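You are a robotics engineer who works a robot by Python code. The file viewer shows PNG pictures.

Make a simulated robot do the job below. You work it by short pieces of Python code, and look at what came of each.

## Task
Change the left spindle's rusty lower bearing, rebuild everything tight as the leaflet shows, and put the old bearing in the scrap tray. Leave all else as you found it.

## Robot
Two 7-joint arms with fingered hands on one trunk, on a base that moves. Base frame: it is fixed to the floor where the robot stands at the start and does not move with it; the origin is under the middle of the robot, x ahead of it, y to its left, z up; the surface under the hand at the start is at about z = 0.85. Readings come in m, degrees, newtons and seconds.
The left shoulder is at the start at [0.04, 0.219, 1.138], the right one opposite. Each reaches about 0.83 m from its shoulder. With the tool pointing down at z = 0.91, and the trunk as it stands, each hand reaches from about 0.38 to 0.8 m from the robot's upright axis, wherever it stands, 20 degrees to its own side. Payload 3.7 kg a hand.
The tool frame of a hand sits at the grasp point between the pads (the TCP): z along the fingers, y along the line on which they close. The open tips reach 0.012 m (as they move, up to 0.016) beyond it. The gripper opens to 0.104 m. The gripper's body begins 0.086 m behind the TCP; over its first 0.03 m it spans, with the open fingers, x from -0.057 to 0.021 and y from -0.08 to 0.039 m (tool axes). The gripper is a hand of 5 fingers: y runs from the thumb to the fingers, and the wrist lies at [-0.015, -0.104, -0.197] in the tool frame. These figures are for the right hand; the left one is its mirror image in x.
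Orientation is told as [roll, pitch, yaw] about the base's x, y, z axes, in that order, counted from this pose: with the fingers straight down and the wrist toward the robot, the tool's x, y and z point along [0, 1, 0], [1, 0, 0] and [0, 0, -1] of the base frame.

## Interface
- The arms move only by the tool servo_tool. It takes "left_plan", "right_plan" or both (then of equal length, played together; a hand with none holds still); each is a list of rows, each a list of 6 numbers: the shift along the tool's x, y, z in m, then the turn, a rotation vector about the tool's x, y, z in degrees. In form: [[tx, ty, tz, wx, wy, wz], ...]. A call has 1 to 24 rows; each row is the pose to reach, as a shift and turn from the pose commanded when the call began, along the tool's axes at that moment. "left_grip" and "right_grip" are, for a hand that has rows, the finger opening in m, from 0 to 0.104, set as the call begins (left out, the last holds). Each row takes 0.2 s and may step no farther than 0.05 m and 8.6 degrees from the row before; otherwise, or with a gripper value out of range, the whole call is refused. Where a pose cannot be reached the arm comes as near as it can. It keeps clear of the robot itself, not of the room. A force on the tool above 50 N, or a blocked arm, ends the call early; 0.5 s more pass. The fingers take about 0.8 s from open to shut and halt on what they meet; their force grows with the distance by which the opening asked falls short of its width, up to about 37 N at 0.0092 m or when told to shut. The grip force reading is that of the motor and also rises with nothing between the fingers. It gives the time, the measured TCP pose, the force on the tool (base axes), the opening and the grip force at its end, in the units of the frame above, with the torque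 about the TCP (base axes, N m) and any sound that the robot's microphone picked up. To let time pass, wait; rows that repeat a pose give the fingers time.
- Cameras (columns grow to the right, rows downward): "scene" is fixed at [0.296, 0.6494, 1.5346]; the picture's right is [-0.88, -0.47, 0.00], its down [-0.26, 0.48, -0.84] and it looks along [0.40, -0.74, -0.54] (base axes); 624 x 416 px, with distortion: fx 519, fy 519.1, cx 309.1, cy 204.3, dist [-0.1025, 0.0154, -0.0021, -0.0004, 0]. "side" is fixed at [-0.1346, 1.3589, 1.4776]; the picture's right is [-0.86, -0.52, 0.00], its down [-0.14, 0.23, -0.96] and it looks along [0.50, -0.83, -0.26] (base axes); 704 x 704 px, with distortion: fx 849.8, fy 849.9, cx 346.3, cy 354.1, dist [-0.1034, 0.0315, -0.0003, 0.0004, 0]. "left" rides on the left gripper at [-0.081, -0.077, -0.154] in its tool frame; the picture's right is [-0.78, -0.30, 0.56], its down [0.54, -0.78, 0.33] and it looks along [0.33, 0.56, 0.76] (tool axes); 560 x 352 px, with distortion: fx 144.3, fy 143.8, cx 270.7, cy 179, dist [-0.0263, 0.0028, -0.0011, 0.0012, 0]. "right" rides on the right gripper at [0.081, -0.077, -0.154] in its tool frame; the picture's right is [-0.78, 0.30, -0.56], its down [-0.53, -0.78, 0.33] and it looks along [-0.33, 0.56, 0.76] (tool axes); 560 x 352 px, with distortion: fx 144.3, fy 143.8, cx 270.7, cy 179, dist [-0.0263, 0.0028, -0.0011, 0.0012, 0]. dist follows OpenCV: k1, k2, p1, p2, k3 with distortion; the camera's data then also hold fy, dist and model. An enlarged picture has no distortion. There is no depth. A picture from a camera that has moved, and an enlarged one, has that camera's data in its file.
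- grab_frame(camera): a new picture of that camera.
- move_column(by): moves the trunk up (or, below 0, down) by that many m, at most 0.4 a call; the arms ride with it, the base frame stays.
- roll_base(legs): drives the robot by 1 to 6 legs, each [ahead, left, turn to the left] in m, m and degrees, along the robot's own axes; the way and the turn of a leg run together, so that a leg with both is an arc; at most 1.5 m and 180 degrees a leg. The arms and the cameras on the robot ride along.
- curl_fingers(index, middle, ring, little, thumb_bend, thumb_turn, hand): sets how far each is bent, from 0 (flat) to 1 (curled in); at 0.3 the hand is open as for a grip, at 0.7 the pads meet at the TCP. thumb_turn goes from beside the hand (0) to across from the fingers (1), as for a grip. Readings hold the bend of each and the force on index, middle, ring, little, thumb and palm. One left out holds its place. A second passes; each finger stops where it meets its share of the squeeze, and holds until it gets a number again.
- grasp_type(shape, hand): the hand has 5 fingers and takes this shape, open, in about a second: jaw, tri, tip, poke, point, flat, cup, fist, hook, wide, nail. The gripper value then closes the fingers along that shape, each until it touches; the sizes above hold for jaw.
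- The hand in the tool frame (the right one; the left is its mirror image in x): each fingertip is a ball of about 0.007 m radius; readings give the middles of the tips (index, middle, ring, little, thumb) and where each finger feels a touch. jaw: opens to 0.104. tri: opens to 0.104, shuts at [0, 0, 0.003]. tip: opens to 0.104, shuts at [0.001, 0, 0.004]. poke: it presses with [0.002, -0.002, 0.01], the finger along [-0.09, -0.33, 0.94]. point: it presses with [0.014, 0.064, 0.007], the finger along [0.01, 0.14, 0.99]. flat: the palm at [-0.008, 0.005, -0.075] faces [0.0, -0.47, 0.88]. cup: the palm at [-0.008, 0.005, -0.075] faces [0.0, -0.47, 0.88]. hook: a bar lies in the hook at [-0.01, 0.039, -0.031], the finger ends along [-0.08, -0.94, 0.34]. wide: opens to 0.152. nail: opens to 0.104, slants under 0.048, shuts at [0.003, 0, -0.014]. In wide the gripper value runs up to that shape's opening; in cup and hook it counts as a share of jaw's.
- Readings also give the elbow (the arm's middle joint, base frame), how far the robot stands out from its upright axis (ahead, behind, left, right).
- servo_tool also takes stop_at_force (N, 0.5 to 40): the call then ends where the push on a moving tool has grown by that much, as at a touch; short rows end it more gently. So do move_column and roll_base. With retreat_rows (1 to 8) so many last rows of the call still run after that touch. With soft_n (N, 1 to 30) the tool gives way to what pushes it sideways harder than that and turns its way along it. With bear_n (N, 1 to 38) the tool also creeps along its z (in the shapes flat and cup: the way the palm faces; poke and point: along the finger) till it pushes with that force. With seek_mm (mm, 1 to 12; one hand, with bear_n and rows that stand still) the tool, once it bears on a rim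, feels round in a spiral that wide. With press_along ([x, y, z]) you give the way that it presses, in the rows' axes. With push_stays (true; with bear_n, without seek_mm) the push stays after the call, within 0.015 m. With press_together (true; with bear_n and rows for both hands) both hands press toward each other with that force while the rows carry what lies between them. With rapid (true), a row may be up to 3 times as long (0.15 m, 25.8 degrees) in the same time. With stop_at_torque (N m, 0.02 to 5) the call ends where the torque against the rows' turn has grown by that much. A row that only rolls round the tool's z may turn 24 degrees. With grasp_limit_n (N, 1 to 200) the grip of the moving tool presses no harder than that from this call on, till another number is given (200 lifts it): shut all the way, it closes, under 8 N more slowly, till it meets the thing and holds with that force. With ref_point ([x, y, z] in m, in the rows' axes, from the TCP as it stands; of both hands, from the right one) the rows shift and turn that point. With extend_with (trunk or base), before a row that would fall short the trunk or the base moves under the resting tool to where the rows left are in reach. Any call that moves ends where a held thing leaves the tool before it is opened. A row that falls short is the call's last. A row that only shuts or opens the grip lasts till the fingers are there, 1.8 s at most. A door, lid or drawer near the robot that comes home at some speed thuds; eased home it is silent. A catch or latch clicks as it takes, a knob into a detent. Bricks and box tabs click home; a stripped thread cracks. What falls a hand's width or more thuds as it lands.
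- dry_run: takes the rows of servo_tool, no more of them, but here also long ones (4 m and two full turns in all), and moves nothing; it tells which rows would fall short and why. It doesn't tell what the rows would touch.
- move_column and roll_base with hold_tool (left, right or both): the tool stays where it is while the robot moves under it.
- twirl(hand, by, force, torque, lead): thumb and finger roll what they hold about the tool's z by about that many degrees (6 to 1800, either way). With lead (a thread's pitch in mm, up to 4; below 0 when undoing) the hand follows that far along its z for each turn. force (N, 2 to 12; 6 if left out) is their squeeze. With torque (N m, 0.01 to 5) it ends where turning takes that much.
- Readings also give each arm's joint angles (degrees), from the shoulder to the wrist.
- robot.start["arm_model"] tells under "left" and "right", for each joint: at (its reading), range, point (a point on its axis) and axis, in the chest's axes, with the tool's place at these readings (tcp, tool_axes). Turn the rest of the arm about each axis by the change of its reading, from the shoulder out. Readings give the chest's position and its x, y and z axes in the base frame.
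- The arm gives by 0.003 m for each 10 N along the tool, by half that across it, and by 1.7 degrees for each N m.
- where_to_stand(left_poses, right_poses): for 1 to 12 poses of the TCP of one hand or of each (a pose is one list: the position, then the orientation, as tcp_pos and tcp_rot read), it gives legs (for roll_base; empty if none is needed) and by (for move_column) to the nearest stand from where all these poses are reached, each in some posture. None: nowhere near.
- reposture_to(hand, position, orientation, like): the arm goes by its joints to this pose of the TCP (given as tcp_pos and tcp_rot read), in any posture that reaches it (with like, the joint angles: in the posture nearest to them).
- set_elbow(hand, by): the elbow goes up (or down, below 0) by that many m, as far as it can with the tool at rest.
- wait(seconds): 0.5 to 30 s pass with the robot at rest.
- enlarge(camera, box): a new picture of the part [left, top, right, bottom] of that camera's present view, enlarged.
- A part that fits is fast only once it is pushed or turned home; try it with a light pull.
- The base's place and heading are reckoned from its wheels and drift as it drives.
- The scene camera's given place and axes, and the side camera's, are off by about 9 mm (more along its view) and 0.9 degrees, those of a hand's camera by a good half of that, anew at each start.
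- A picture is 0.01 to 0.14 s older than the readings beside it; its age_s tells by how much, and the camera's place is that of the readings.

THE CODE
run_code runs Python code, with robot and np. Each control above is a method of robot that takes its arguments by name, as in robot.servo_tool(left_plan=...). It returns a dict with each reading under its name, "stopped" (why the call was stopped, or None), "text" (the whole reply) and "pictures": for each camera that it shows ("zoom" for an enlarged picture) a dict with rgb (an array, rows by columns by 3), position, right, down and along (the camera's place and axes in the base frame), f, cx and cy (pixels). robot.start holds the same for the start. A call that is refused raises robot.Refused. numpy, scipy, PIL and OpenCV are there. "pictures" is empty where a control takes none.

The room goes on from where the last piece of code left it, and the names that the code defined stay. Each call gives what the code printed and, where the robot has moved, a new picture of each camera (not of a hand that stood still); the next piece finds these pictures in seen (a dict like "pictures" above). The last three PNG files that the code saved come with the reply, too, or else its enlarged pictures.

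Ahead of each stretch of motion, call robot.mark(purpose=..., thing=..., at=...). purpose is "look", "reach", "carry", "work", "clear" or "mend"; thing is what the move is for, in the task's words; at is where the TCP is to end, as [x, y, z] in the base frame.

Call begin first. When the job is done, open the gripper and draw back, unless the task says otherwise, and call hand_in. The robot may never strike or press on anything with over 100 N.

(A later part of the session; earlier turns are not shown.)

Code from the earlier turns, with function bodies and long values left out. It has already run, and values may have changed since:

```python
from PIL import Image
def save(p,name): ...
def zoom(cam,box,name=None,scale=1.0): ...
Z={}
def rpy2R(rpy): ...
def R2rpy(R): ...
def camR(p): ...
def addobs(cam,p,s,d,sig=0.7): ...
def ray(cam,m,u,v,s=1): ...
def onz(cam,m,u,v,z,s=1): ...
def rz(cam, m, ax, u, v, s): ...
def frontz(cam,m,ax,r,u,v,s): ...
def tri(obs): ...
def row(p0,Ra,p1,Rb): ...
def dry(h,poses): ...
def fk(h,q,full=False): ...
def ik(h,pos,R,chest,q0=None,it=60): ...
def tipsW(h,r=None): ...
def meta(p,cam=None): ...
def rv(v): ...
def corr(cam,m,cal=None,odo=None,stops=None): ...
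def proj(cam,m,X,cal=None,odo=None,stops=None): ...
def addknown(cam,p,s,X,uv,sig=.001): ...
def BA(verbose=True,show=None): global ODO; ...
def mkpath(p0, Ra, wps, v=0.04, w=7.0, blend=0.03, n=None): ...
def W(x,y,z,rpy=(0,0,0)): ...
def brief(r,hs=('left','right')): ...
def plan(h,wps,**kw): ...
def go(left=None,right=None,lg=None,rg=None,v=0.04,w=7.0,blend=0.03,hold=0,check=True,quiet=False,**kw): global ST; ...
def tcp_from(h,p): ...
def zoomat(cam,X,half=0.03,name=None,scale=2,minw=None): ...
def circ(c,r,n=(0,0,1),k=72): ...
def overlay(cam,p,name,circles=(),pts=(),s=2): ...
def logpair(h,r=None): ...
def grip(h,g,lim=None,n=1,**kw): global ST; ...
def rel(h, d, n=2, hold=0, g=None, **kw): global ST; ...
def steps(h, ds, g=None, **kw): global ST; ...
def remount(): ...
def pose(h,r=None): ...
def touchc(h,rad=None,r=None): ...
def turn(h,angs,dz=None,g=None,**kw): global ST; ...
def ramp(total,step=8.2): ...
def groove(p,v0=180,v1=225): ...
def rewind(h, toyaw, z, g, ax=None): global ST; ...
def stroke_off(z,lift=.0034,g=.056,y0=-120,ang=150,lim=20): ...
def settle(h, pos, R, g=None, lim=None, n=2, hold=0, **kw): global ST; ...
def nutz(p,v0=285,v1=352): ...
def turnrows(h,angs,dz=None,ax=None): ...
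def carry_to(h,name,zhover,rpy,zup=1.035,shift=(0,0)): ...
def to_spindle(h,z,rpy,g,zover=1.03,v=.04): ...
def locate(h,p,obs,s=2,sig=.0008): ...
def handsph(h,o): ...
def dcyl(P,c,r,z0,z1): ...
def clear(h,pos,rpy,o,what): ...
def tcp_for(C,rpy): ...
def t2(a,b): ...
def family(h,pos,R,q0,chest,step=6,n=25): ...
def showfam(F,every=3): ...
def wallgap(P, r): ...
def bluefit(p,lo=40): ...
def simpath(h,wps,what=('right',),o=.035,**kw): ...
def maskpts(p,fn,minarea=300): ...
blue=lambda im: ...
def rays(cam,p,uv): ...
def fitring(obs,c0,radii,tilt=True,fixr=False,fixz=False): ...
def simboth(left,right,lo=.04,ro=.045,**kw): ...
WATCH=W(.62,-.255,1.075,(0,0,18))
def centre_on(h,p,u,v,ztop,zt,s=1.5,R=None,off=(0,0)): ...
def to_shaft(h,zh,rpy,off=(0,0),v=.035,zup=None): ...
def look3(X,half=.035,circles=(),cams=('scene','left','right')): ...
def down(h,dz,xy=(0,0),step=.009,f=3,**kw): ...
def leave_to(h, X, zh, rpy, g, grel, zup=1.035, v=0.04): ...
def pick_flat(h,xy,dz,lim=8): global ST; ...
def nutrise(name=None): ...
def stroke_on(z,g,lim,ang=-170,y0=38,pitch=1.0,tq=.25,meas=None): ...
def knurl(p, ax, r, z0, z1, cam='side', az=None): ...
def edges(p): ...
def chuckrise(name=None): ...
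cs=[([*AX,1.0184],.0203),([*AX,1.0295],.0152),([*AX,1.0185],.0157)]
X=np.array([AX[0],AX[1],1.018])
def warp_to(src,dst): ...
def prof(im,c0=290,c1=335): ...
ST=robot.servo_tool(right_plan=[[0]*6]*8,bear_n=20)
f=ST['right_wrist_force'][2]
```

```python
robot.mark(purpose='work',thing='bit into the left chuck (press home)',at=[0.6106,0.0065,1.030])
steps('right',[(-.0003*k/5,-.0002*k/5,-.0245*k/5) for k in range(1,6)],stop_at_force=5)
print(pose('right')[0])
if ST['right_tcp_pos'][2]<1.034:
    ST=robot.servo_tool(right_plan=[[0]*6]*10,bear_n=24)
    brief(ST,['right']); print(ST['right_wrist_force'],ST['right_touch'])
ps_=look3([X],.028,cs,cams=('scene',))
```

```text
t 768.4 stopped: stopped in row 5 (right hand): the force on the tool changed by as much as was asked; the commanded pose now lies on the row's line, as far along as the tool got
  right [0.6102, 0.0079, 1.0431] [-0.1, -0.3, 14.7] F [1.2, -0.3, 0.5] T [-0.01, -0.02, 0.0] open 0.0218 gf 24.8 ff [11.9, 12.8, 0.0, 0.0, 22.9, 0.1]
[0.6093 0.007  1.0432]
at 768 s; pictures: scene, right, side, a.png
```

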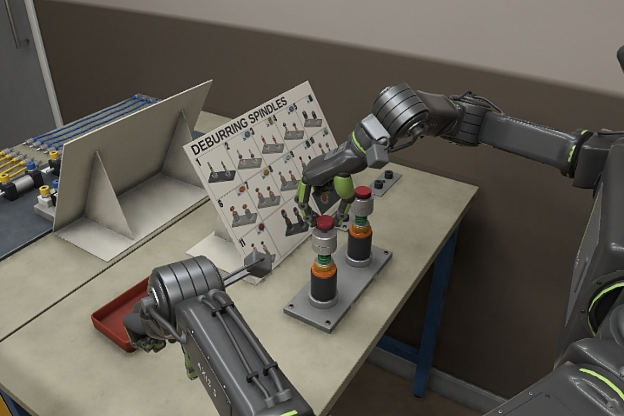

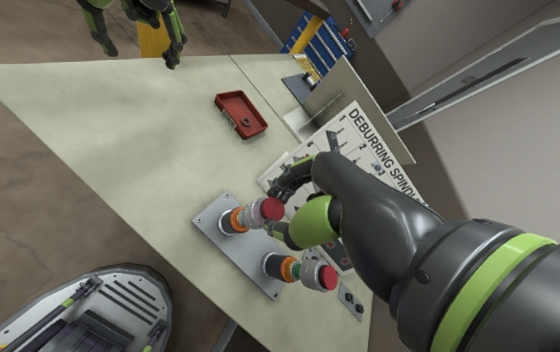

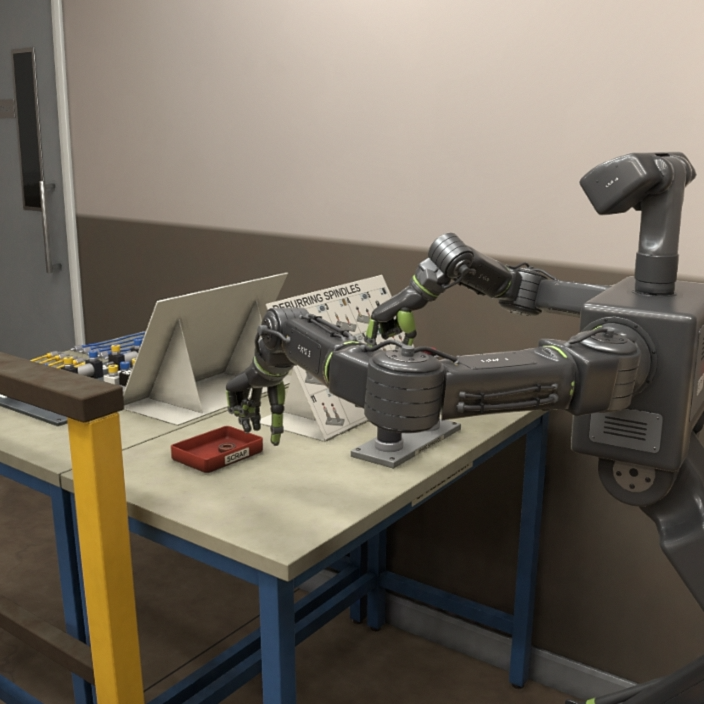

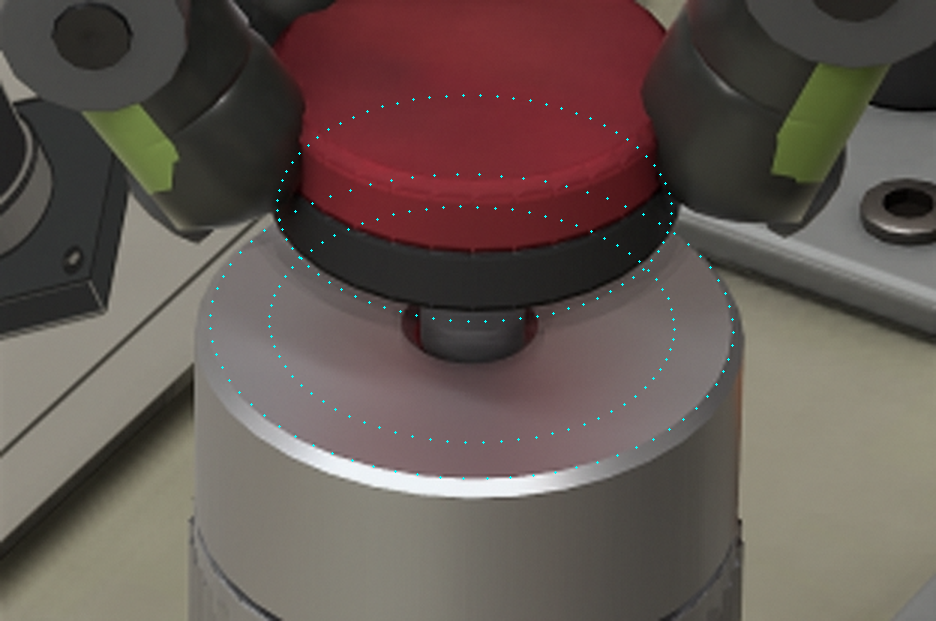

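```python
steps('right',[(.0005,-.0003,-.003),(.0008,-.0005,-.006),(.0008,-.0005,-.009),(.0008,-.0005,-.012)],stop_at_force=8)
print(pose('right')[0])
if ST['right_tcp_pos'][2]<1.034:
    ST=robot.servo_tool(right_plan=[[0]*6]*10,bear_n=24)
    brief(ST,['right']); print(ST['right_wrist_force'],ST['right_touch'])
ps_=look3([X],.028,cs,cams=('scene',))
```

```text
t 769.5 stopped: None
  right [0.6104, 0.0066, 1.0306] [0.0, -0.2, 14.7] F [0.0, 0.0, -0.1] T [-0.01, 0.0, -0.01] open 0.0221 gf 25.2 ff [11.8, 12.3, 0.1, 0.1, 23.3, 0.0]
[0.6102 0.0074 1.0315]
t 771.6 stopped: None
  right [0.6101, 0.0067, 1.0278] [0.3, -1.2, 14.8] F [-1.31, -1.7, 18.94] T [0.01, 0.0, 0.01] open 0.0225 gf 24.8 ff [15.4, 15.7, 0.0, 0.1, 29.4, 0.0]
[-0.8, -1.9, 23.2] [[0.0069, 0.0147, 0.006], [-0.0076, 0.0141, 0.004], None, None, [-0.0008, -0.0164, 0.0039]]
at 772 s; pictures: scene, right, side, a.png
```

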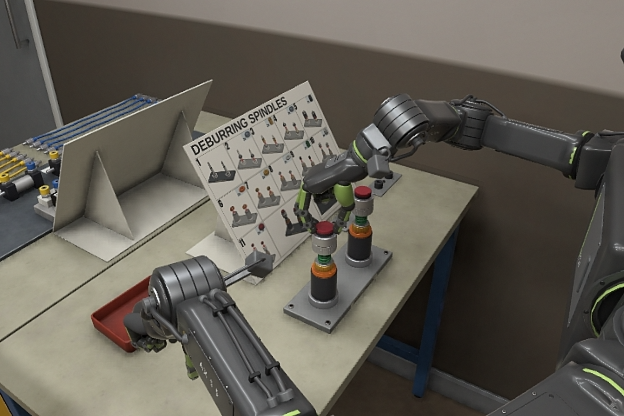

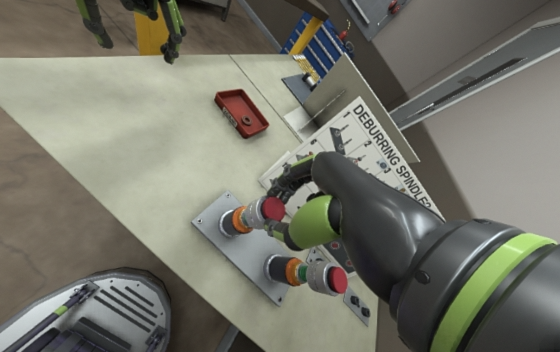

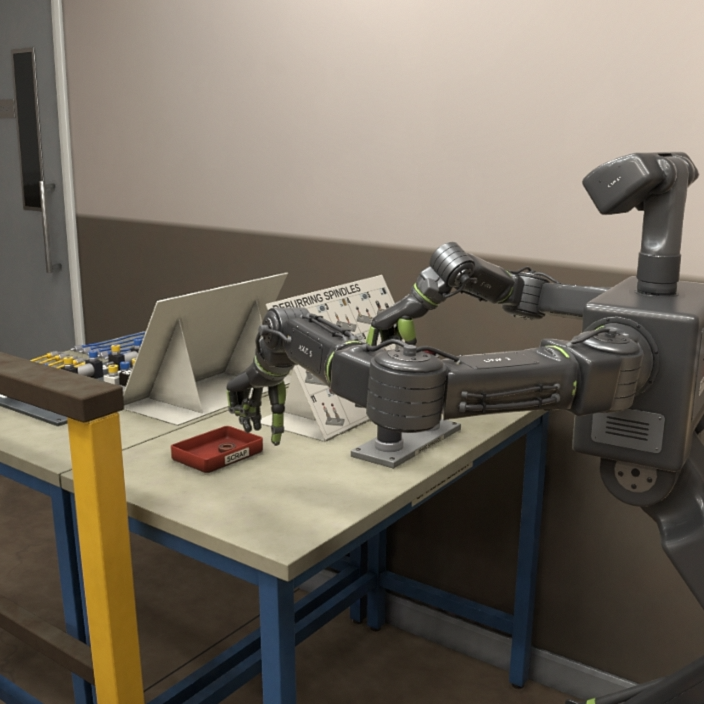

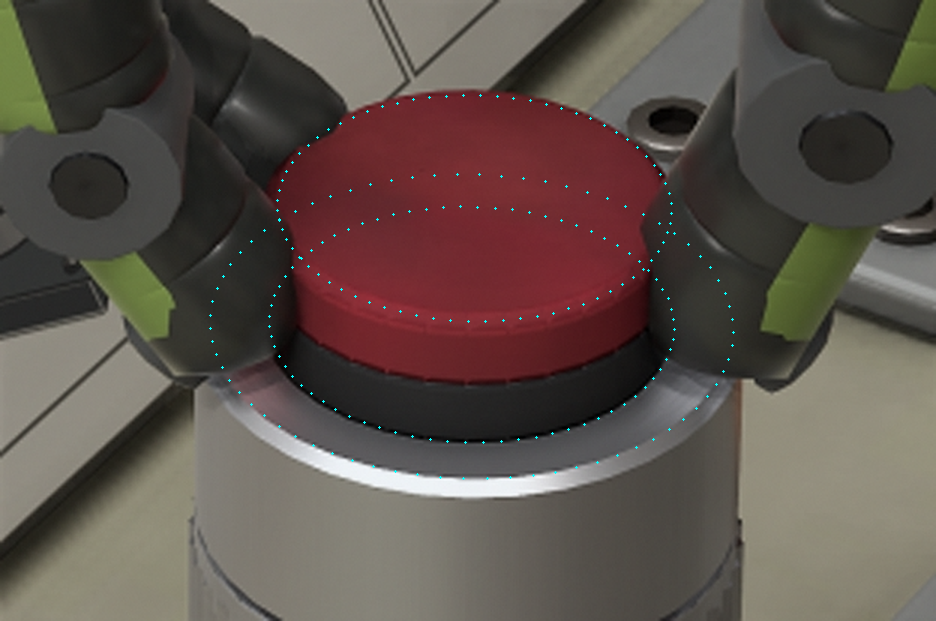

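```python
def bittop():
    p=zoomat('scene',X,.028,None); im=np.asarray(p['rgb'],float)[:,300:325].mean(1)
    red=im[:,0]/(im[:,1]+5); i=np.argmax(red>2.0); j=i+np.argmax((red[i:]<1.6))
    return i,j
robot.mark(purpose='work',thing='bit in the left chuck (light pull check)',at=[0.6105,0.0065,1.031])
print(bittop())
steps('right',[(0,0,.005),(-.0003,0,.010),(-.0006,0,.0145),(-.0006,0,.0145),(-.0006,0,.0145)]); print(bittop())
t0=bittop()[0]
for k in range(5):
    steps('right',[(0,0,.0011)]*3); b=bittop(); print(b)
    f=ST.get('right_mean force',ST['right_wrist_force'])[2]
    if f<-1.2 or b[0]<t0-5: break
ps_=look3([X],.028,cs,cams=('scene',))
```

```text
(np.int64(62), np.int64(256))
t 772.7 stopped: None
  right [0.6102, 0.006, 1.0298] [0.1, -0.2, 14.7] F [0.29, -1.01, 2.95] T [-0.04, -0.02, -0.02] open 0.0221 gf 24.9 ff [12.3, 13.0, 0.0, 0.0, 23.7, 0.0]
(np.int64(61), np.int64(256))
t 773.4 stopped: None
  right [0.6104, 0.0063, 1.03] [0.1, -0.1, 14.7] F [-0.23, -0.72, 1.02] T [0.01, -0.01, 0.01] open 0.0221 gf 25.1 ff [11.8, 12.7, 0.0, 0.0, 23.6, 0.1]
(np.int64(62), np.int64(257))
t 774.1 stopped: None
  right [0.6105, 0.0071, 1.0307] [0.1, -0.1, 14.7] F [0.0, -0.04, -0.37] T [0.03, 0.01, 0.0] open 0.0221 gf 25.4 ff [11.9, 12.6, 0.0, 0.1, 23.0, 0.0]
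(np.int64(59), np.int64(255))
t 775.0 stopped: None
  right [0.6112, 0.0061, 1.0328] [0.1, -0.2, 14.7] F [0.98, -0.07, -0.44] T [0.04, -0.04, 0.02] open 0.0221 gf 25.5 ff [11.9, 13.0, 0.0, 0.0, 22.7, 0.0]
(np.int64(53), np.int64(250))
at 775 s; pictures: scene, right, side, a.png
```

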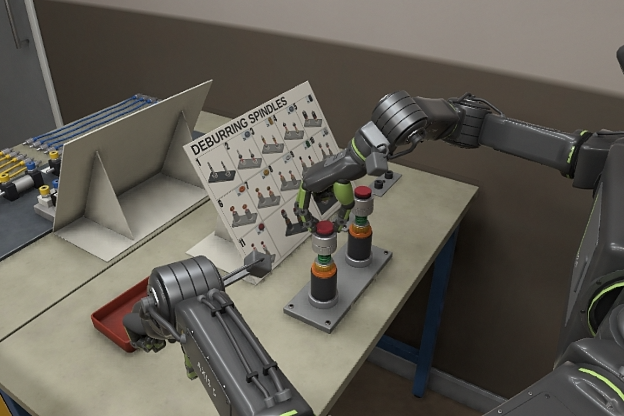

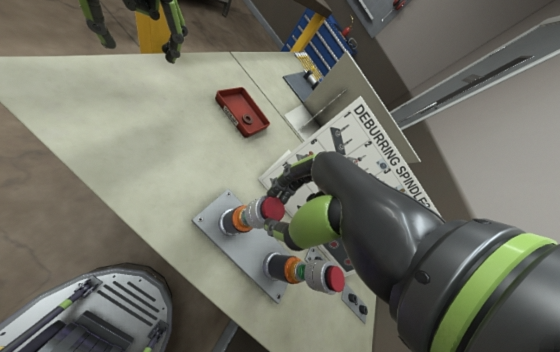

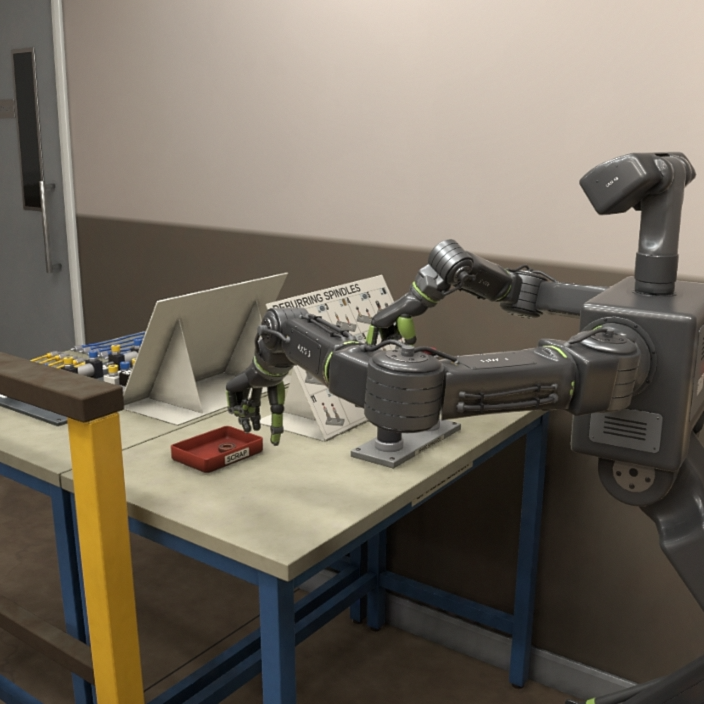

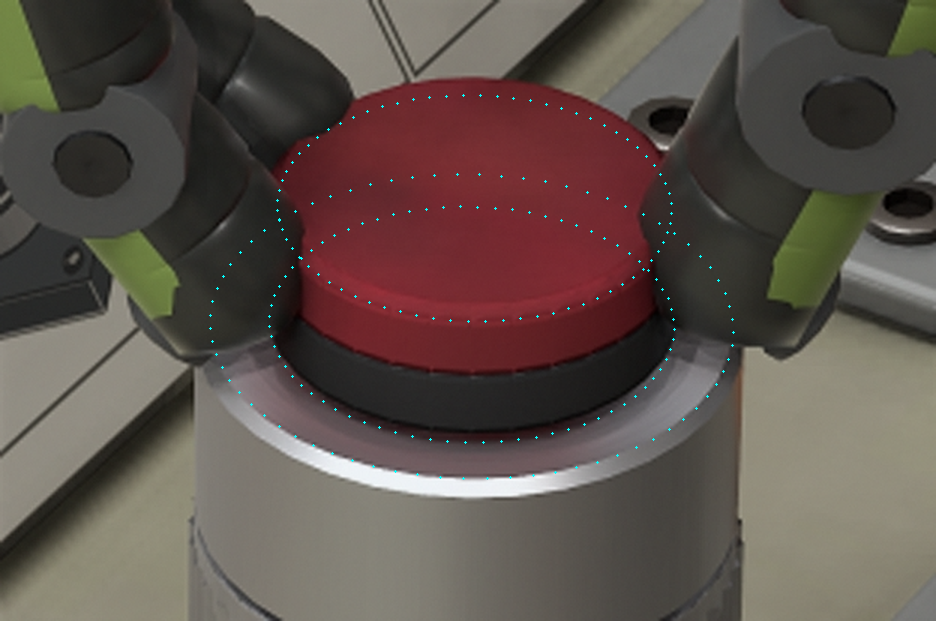

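```python
print(WATCH)
wps=[W(.6107,.0065,1.085,(0,0,15)),W(.615,-.10,1.10,(0,0,16)),W(.62,-.20,1.10,(0,0,18))]
rows=simpath('right',wps,what=('right',),v=.03,blend=.03)
```

```text
(array([ 0.62 , -0.255,  1.075]), array([[-0.309 ,  0.9511,  0.    ],
       [ 0.9511,  0.309 ,  0.    ],
       [ 0.    ,  0.    , -1.    ]]))
[0.611 0.006 1.045] [  87.   19.  -68.  103. -122.   95. -119.] el [ 0.463 -0.304  1.136] m 20 err 0.0 {'right': (90, 15)}
[0.611 0.005 1.072] [  90.   19.  -66.  101. -120.   97. -121.] el [ 0.464 -0.301  1.151] m 18 err 0.0 {'right': (107, 4)}
[ 0.612 -0.015  1.088] [  91.   21.  -64.  102. -117.   97. -123.] el [ 0.46  -0.315  1.158] m 18 err 0.0 {'right': (96, 4)}
[ 0.613 -0.041  1.092] [  90.   26.  -63.  104. -116.   97. -125.] el [ 0.452 -0.337  1.156] m 18 err 0.0 {'right': (77, 4)}
[ 0.614 -0.067  1.095] [  90.   30.  -61.  105. -114.   97. -128.] el [ 0.442 -0.358  1.154] m 18 err 0.0 {'right': (64, 4)}
[ 0.615 -0.094  1.098] [  89.   34.  -60.  106. -112.   96. -131.] el [ 0.432 -0.378  1.152] m 19 err 0.0 {'right': (58, 4)}
[ 0.616 -0.12   1.1  ] [  89.   38.  -58.  107. -111.   95. -135.] el [ 0.419 -0.397  1.149] m 20 err 0.0 {'right': (59, 4)}
[ 0.617 -0.147  1.1  ] [  88.   42.  -57.  107. -109.   94. -138.] el [ 0.406 -0.415  1.146] m 21 err 0.0 {'right': (59, 4)}
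[ 0.619 -0.173  1.1  ] [  87.   46.  -56.  107. -107.   93. -143.] el [ 0.392 -0.431  1.143] m 22 err 0.0 {'right': (63, 4)}
[ 0.62  -0.191  1.1  ] [  86.   48.  -55.  106. -106.   92. -145.] el [ 0.382 -0.441  1.141] m 23 err 0.0 {'right': (70, 0)}
[ 0.62 -0.2   1.1 ] [  86.   49.  -54.  106. -106.   92. -147.] el [ 0.378 -0.446  1.141] m 23 err 0.0 {'right': (74, 0)}
at 775 s; pictures: none, as the robot has not moved
```

```python
robot.mark(purpose='carry',thing='bit onto its seat in the left chuck',at=[0.6106,0.0065,1.030])
steps('right',[(.0002,0,-.0015),(.0003,0,-.003)])
robot.mark(purpose='clear',thing='left spindle',at=[0.61,-0.23,1.125])
grip('right',.046)
wps=[W(.6107,.0065,1.09,(0,0,15)),W(.612,-.10,1.12,(0,0,16)),W(.61,-.23,1.125,(0,0,18))]
rows=simpath('right',wps,what=('right',),o=.046,v=.03,blend=.03)
go(right=wps,v=.03,blend=.03)
print(ST['right_elbow'])
```

```text
t 775.5 stopped: None
  right [0.6107, 0.0066, 1.0297] [0.0, 0.0, 14.8] F [-0.2, 0.0, 1.4] T [0.05, -0.03, 0.02] open 0.0221 gf 24.8 ff [11.6, 12.2, 0.0, 0.0, 23.3, 0.0]
t 776.8 stopped: None
  right [0.6111, 0.0063, 1.0292] [0.0, -0.1, 14.7] F [-0.1, -0.16, 0.56] T [-0.02, 0.0, 0.02] open 0.0468 gf 0.1 ff [0.0, 0.0, 0.1, 0.0, 0.0, 0.0]
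   tips [0.0093, 0.0299, 0.004] [-0.0088, 0.0309, 0.0046] [-0.0001, -0.0309, 0.0033]
[0.61  0.006 1.043] [  87.   19.  -68.  103. -122.   95. -119.] el [ 0.463 -0.304  1.134] m 20 err 0.0 {'right': (89, 15)}
[0.611 0.006 1.071] [  90.   19.  -66.  101. -119.   97. -120.] el [ 0.465 -0.3    1.15 ] m 18 err 0.0 {'right': (107, 4)}
[ 0.611 -0.01   1.093] [  92.   20.  -64.  101. -117.   98. -123.] el [ 0.461 -0.31   1.161] m 17 err 0.0 {'right': (103, 4)}
[ 0.611 -0.036  1.102] [  92.   24.  -62.  103. -115.   98. -125.] el [ 0.454 -0.331  1.162] m 17 err 0.0 {'right': (88, 4)}
[ 0.612 -0.063  1.11 ] [  92.   28.  -61.  104. -113.   98. -128.] el [ 0.445 -0.352  1.162] m 17 err 0.0 {'right': (78, 4)}
[ 0.612 -0.09   1.116] [  92.   32.  -59.  105. -111.   98. -131.] el [ 0.435 -0.371  1.162] m 17 err 0.0 {'right': (77, 4)}
[ 0.612 -0.118  1.12 ] [  91.   36.  -57.  105. -109.   98. -135.] el [ 0.423 -0.391  1.16 ] m 17 err 0.0 {'right': (79, 4)}
[ 0.611 -0.146  1.122] [  90.   41.  -56.  106. -107.   97. -138.] el [ 0.409 -0.41   1.156] m 18 err 0.0 {'right': (81, 4)}
[ 0.611 -0.174  1.123] [  90.   45.  -54.  106. -106.   96. -142.] el [ 0.395 -0.428  1.153] m 19 err 0.0 {'right': (85, 0)}
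[ 0.61  -0.202  1.124] [  89.   49.  -53.  106. -104.   95. -146.] el [ 0.38  -0.444  1.15 ] m 20 err 0.0 {'right': (94, 0)}
[ 0.61  -0.221  1.125] [  88.   51.  -52.  105. -102.   95. -149.] el [ 0.369 -0.453  1.149] m 20 err 0.0 {'right': (102, 0)}
[ 0.61  -0.23   1.125] [  88.   52.  -51.  105. -102.   95. -151.] el [ 0.364 -0.458  1.148] m 20 err 0.0 {'right': (108, 0)}
t 780.3 stopped: None
  right [0.6102, -0.2294, 1.1252] [0.1, -0.1, 18.0] F [-0.9, -0.3, 0.4] T [-0.01, 0.01, -0.01] open 0.0465 gf 0.1 ff [0.0, 0.1, 0.0, 0.1, 0.0, 0.0]
[0.3661, -0.4623, 1.1494]
at 780 s; pictures: scene, right, side
```

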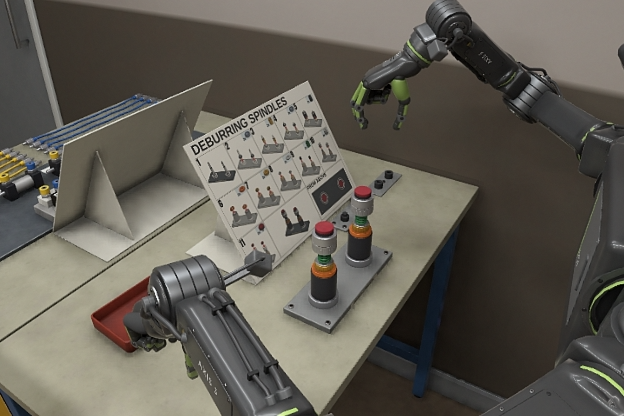

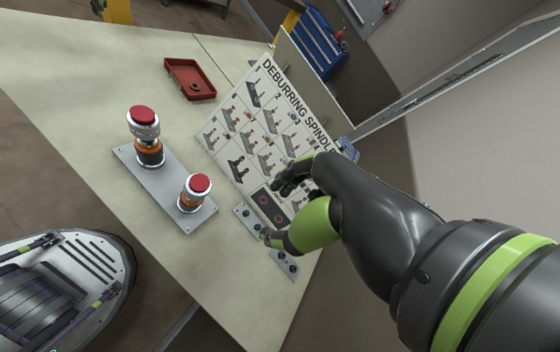

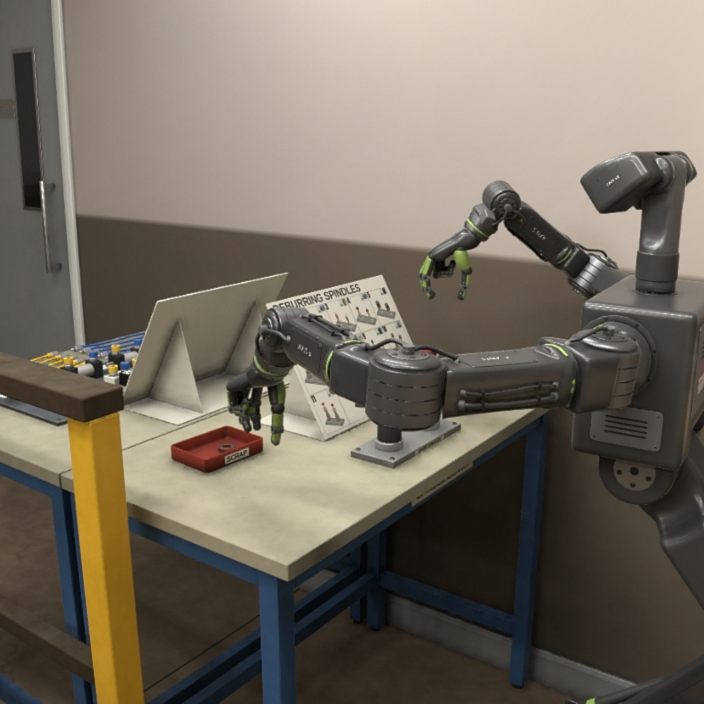

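```python
now=zoom('scene',[270,165,420,335],None)
o=warp_to(Z['S1'],now)
im=np.hstack([o[:,130:500],np.asarray(now['rgb']).astype(np.uint8)[:,130:500]])
Image.fromarray(im).resize((int(im.shape[1]*1.7),int(im.shape[0]*1.7)),Image.LANCZOS).save('a.png')
zoom('side',[160,405,280,485],'b.png',1)
zoom('scene',[185,105,365,265],'c.png',2)
```

```text
at 780 s; pictures: a.png, b.png, c.png
```

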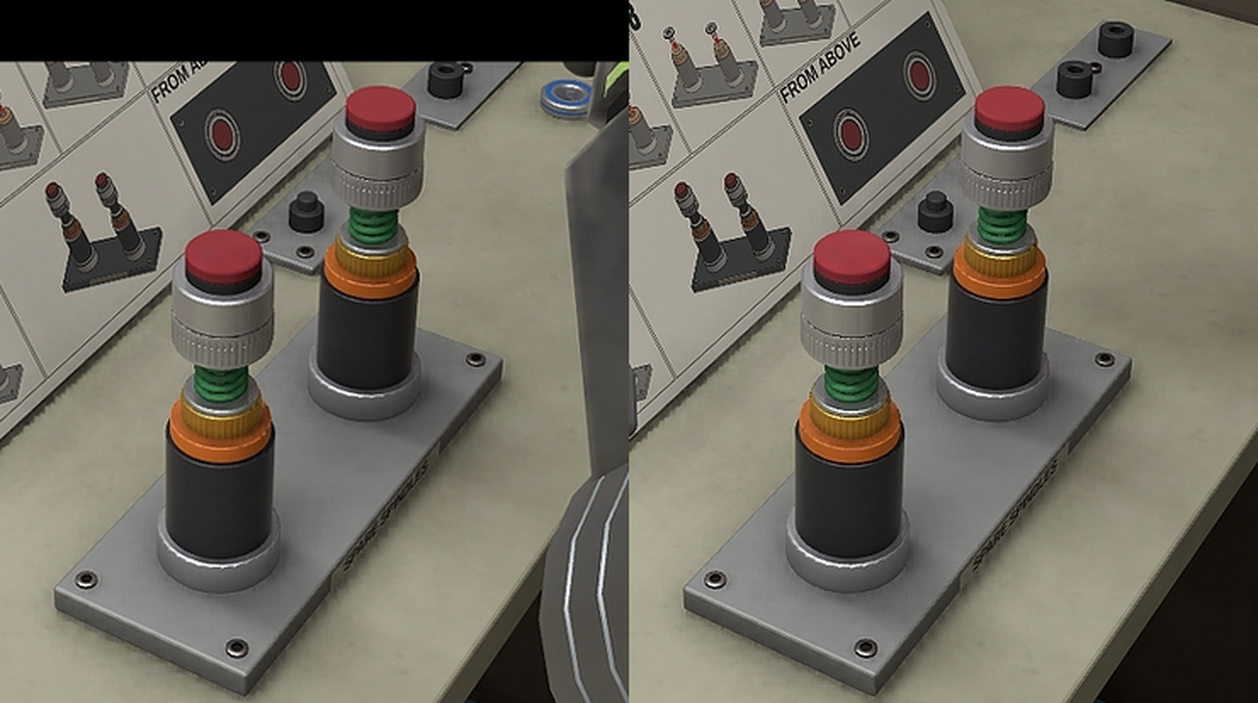

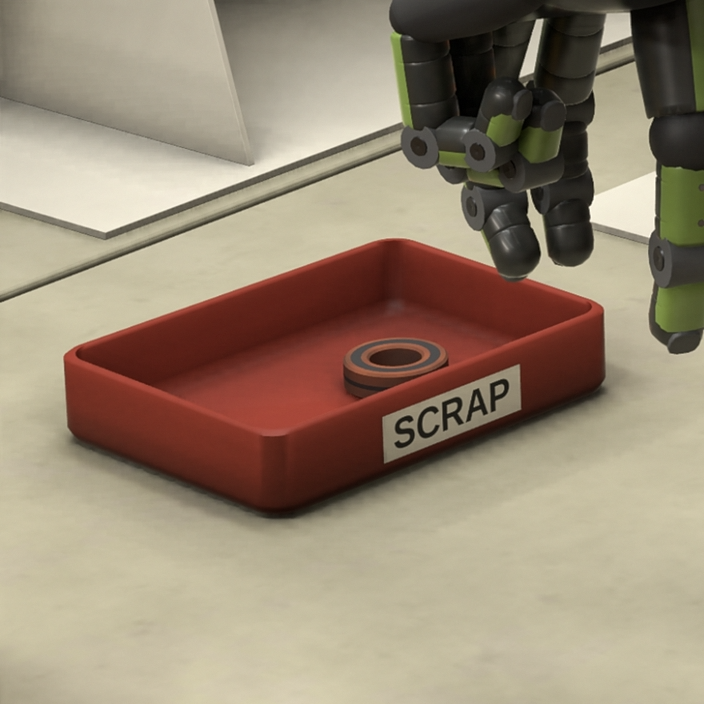

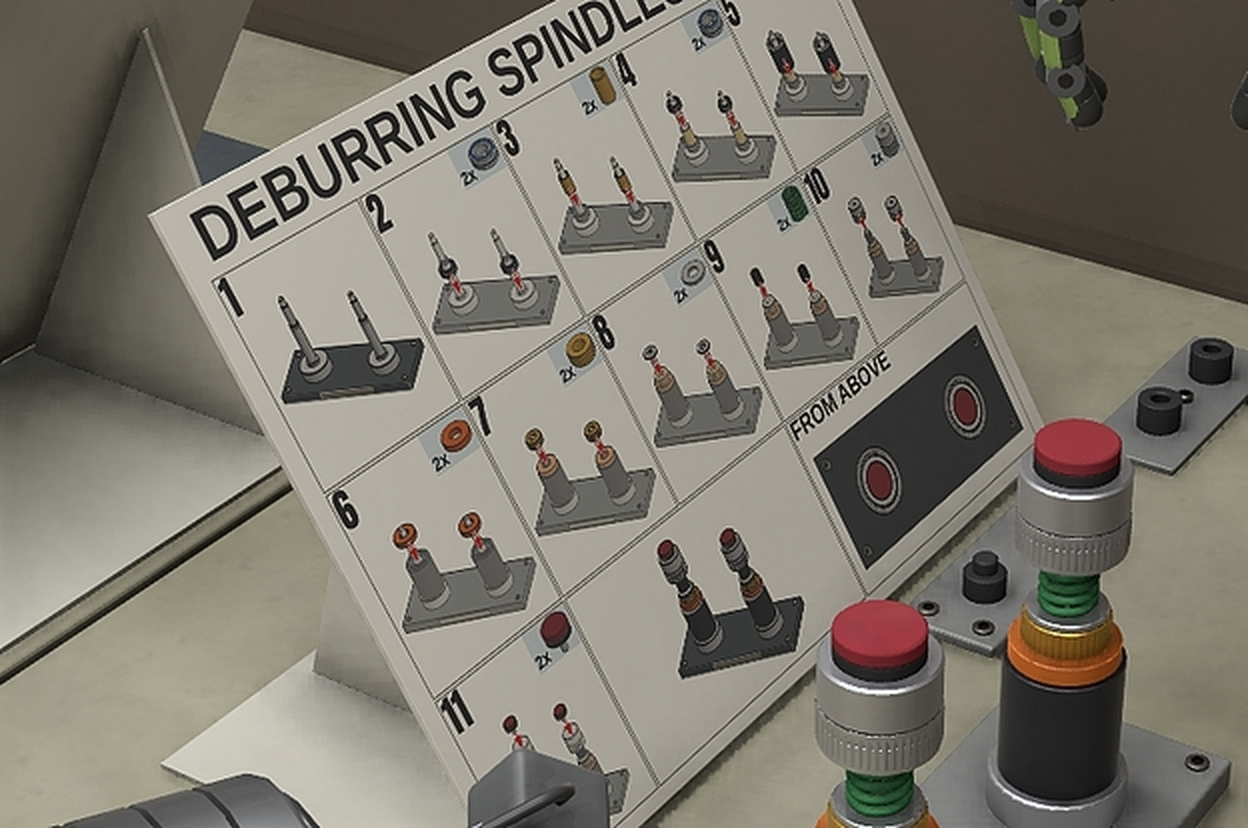

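Request:
hand_in()

```text
Handed in.
```

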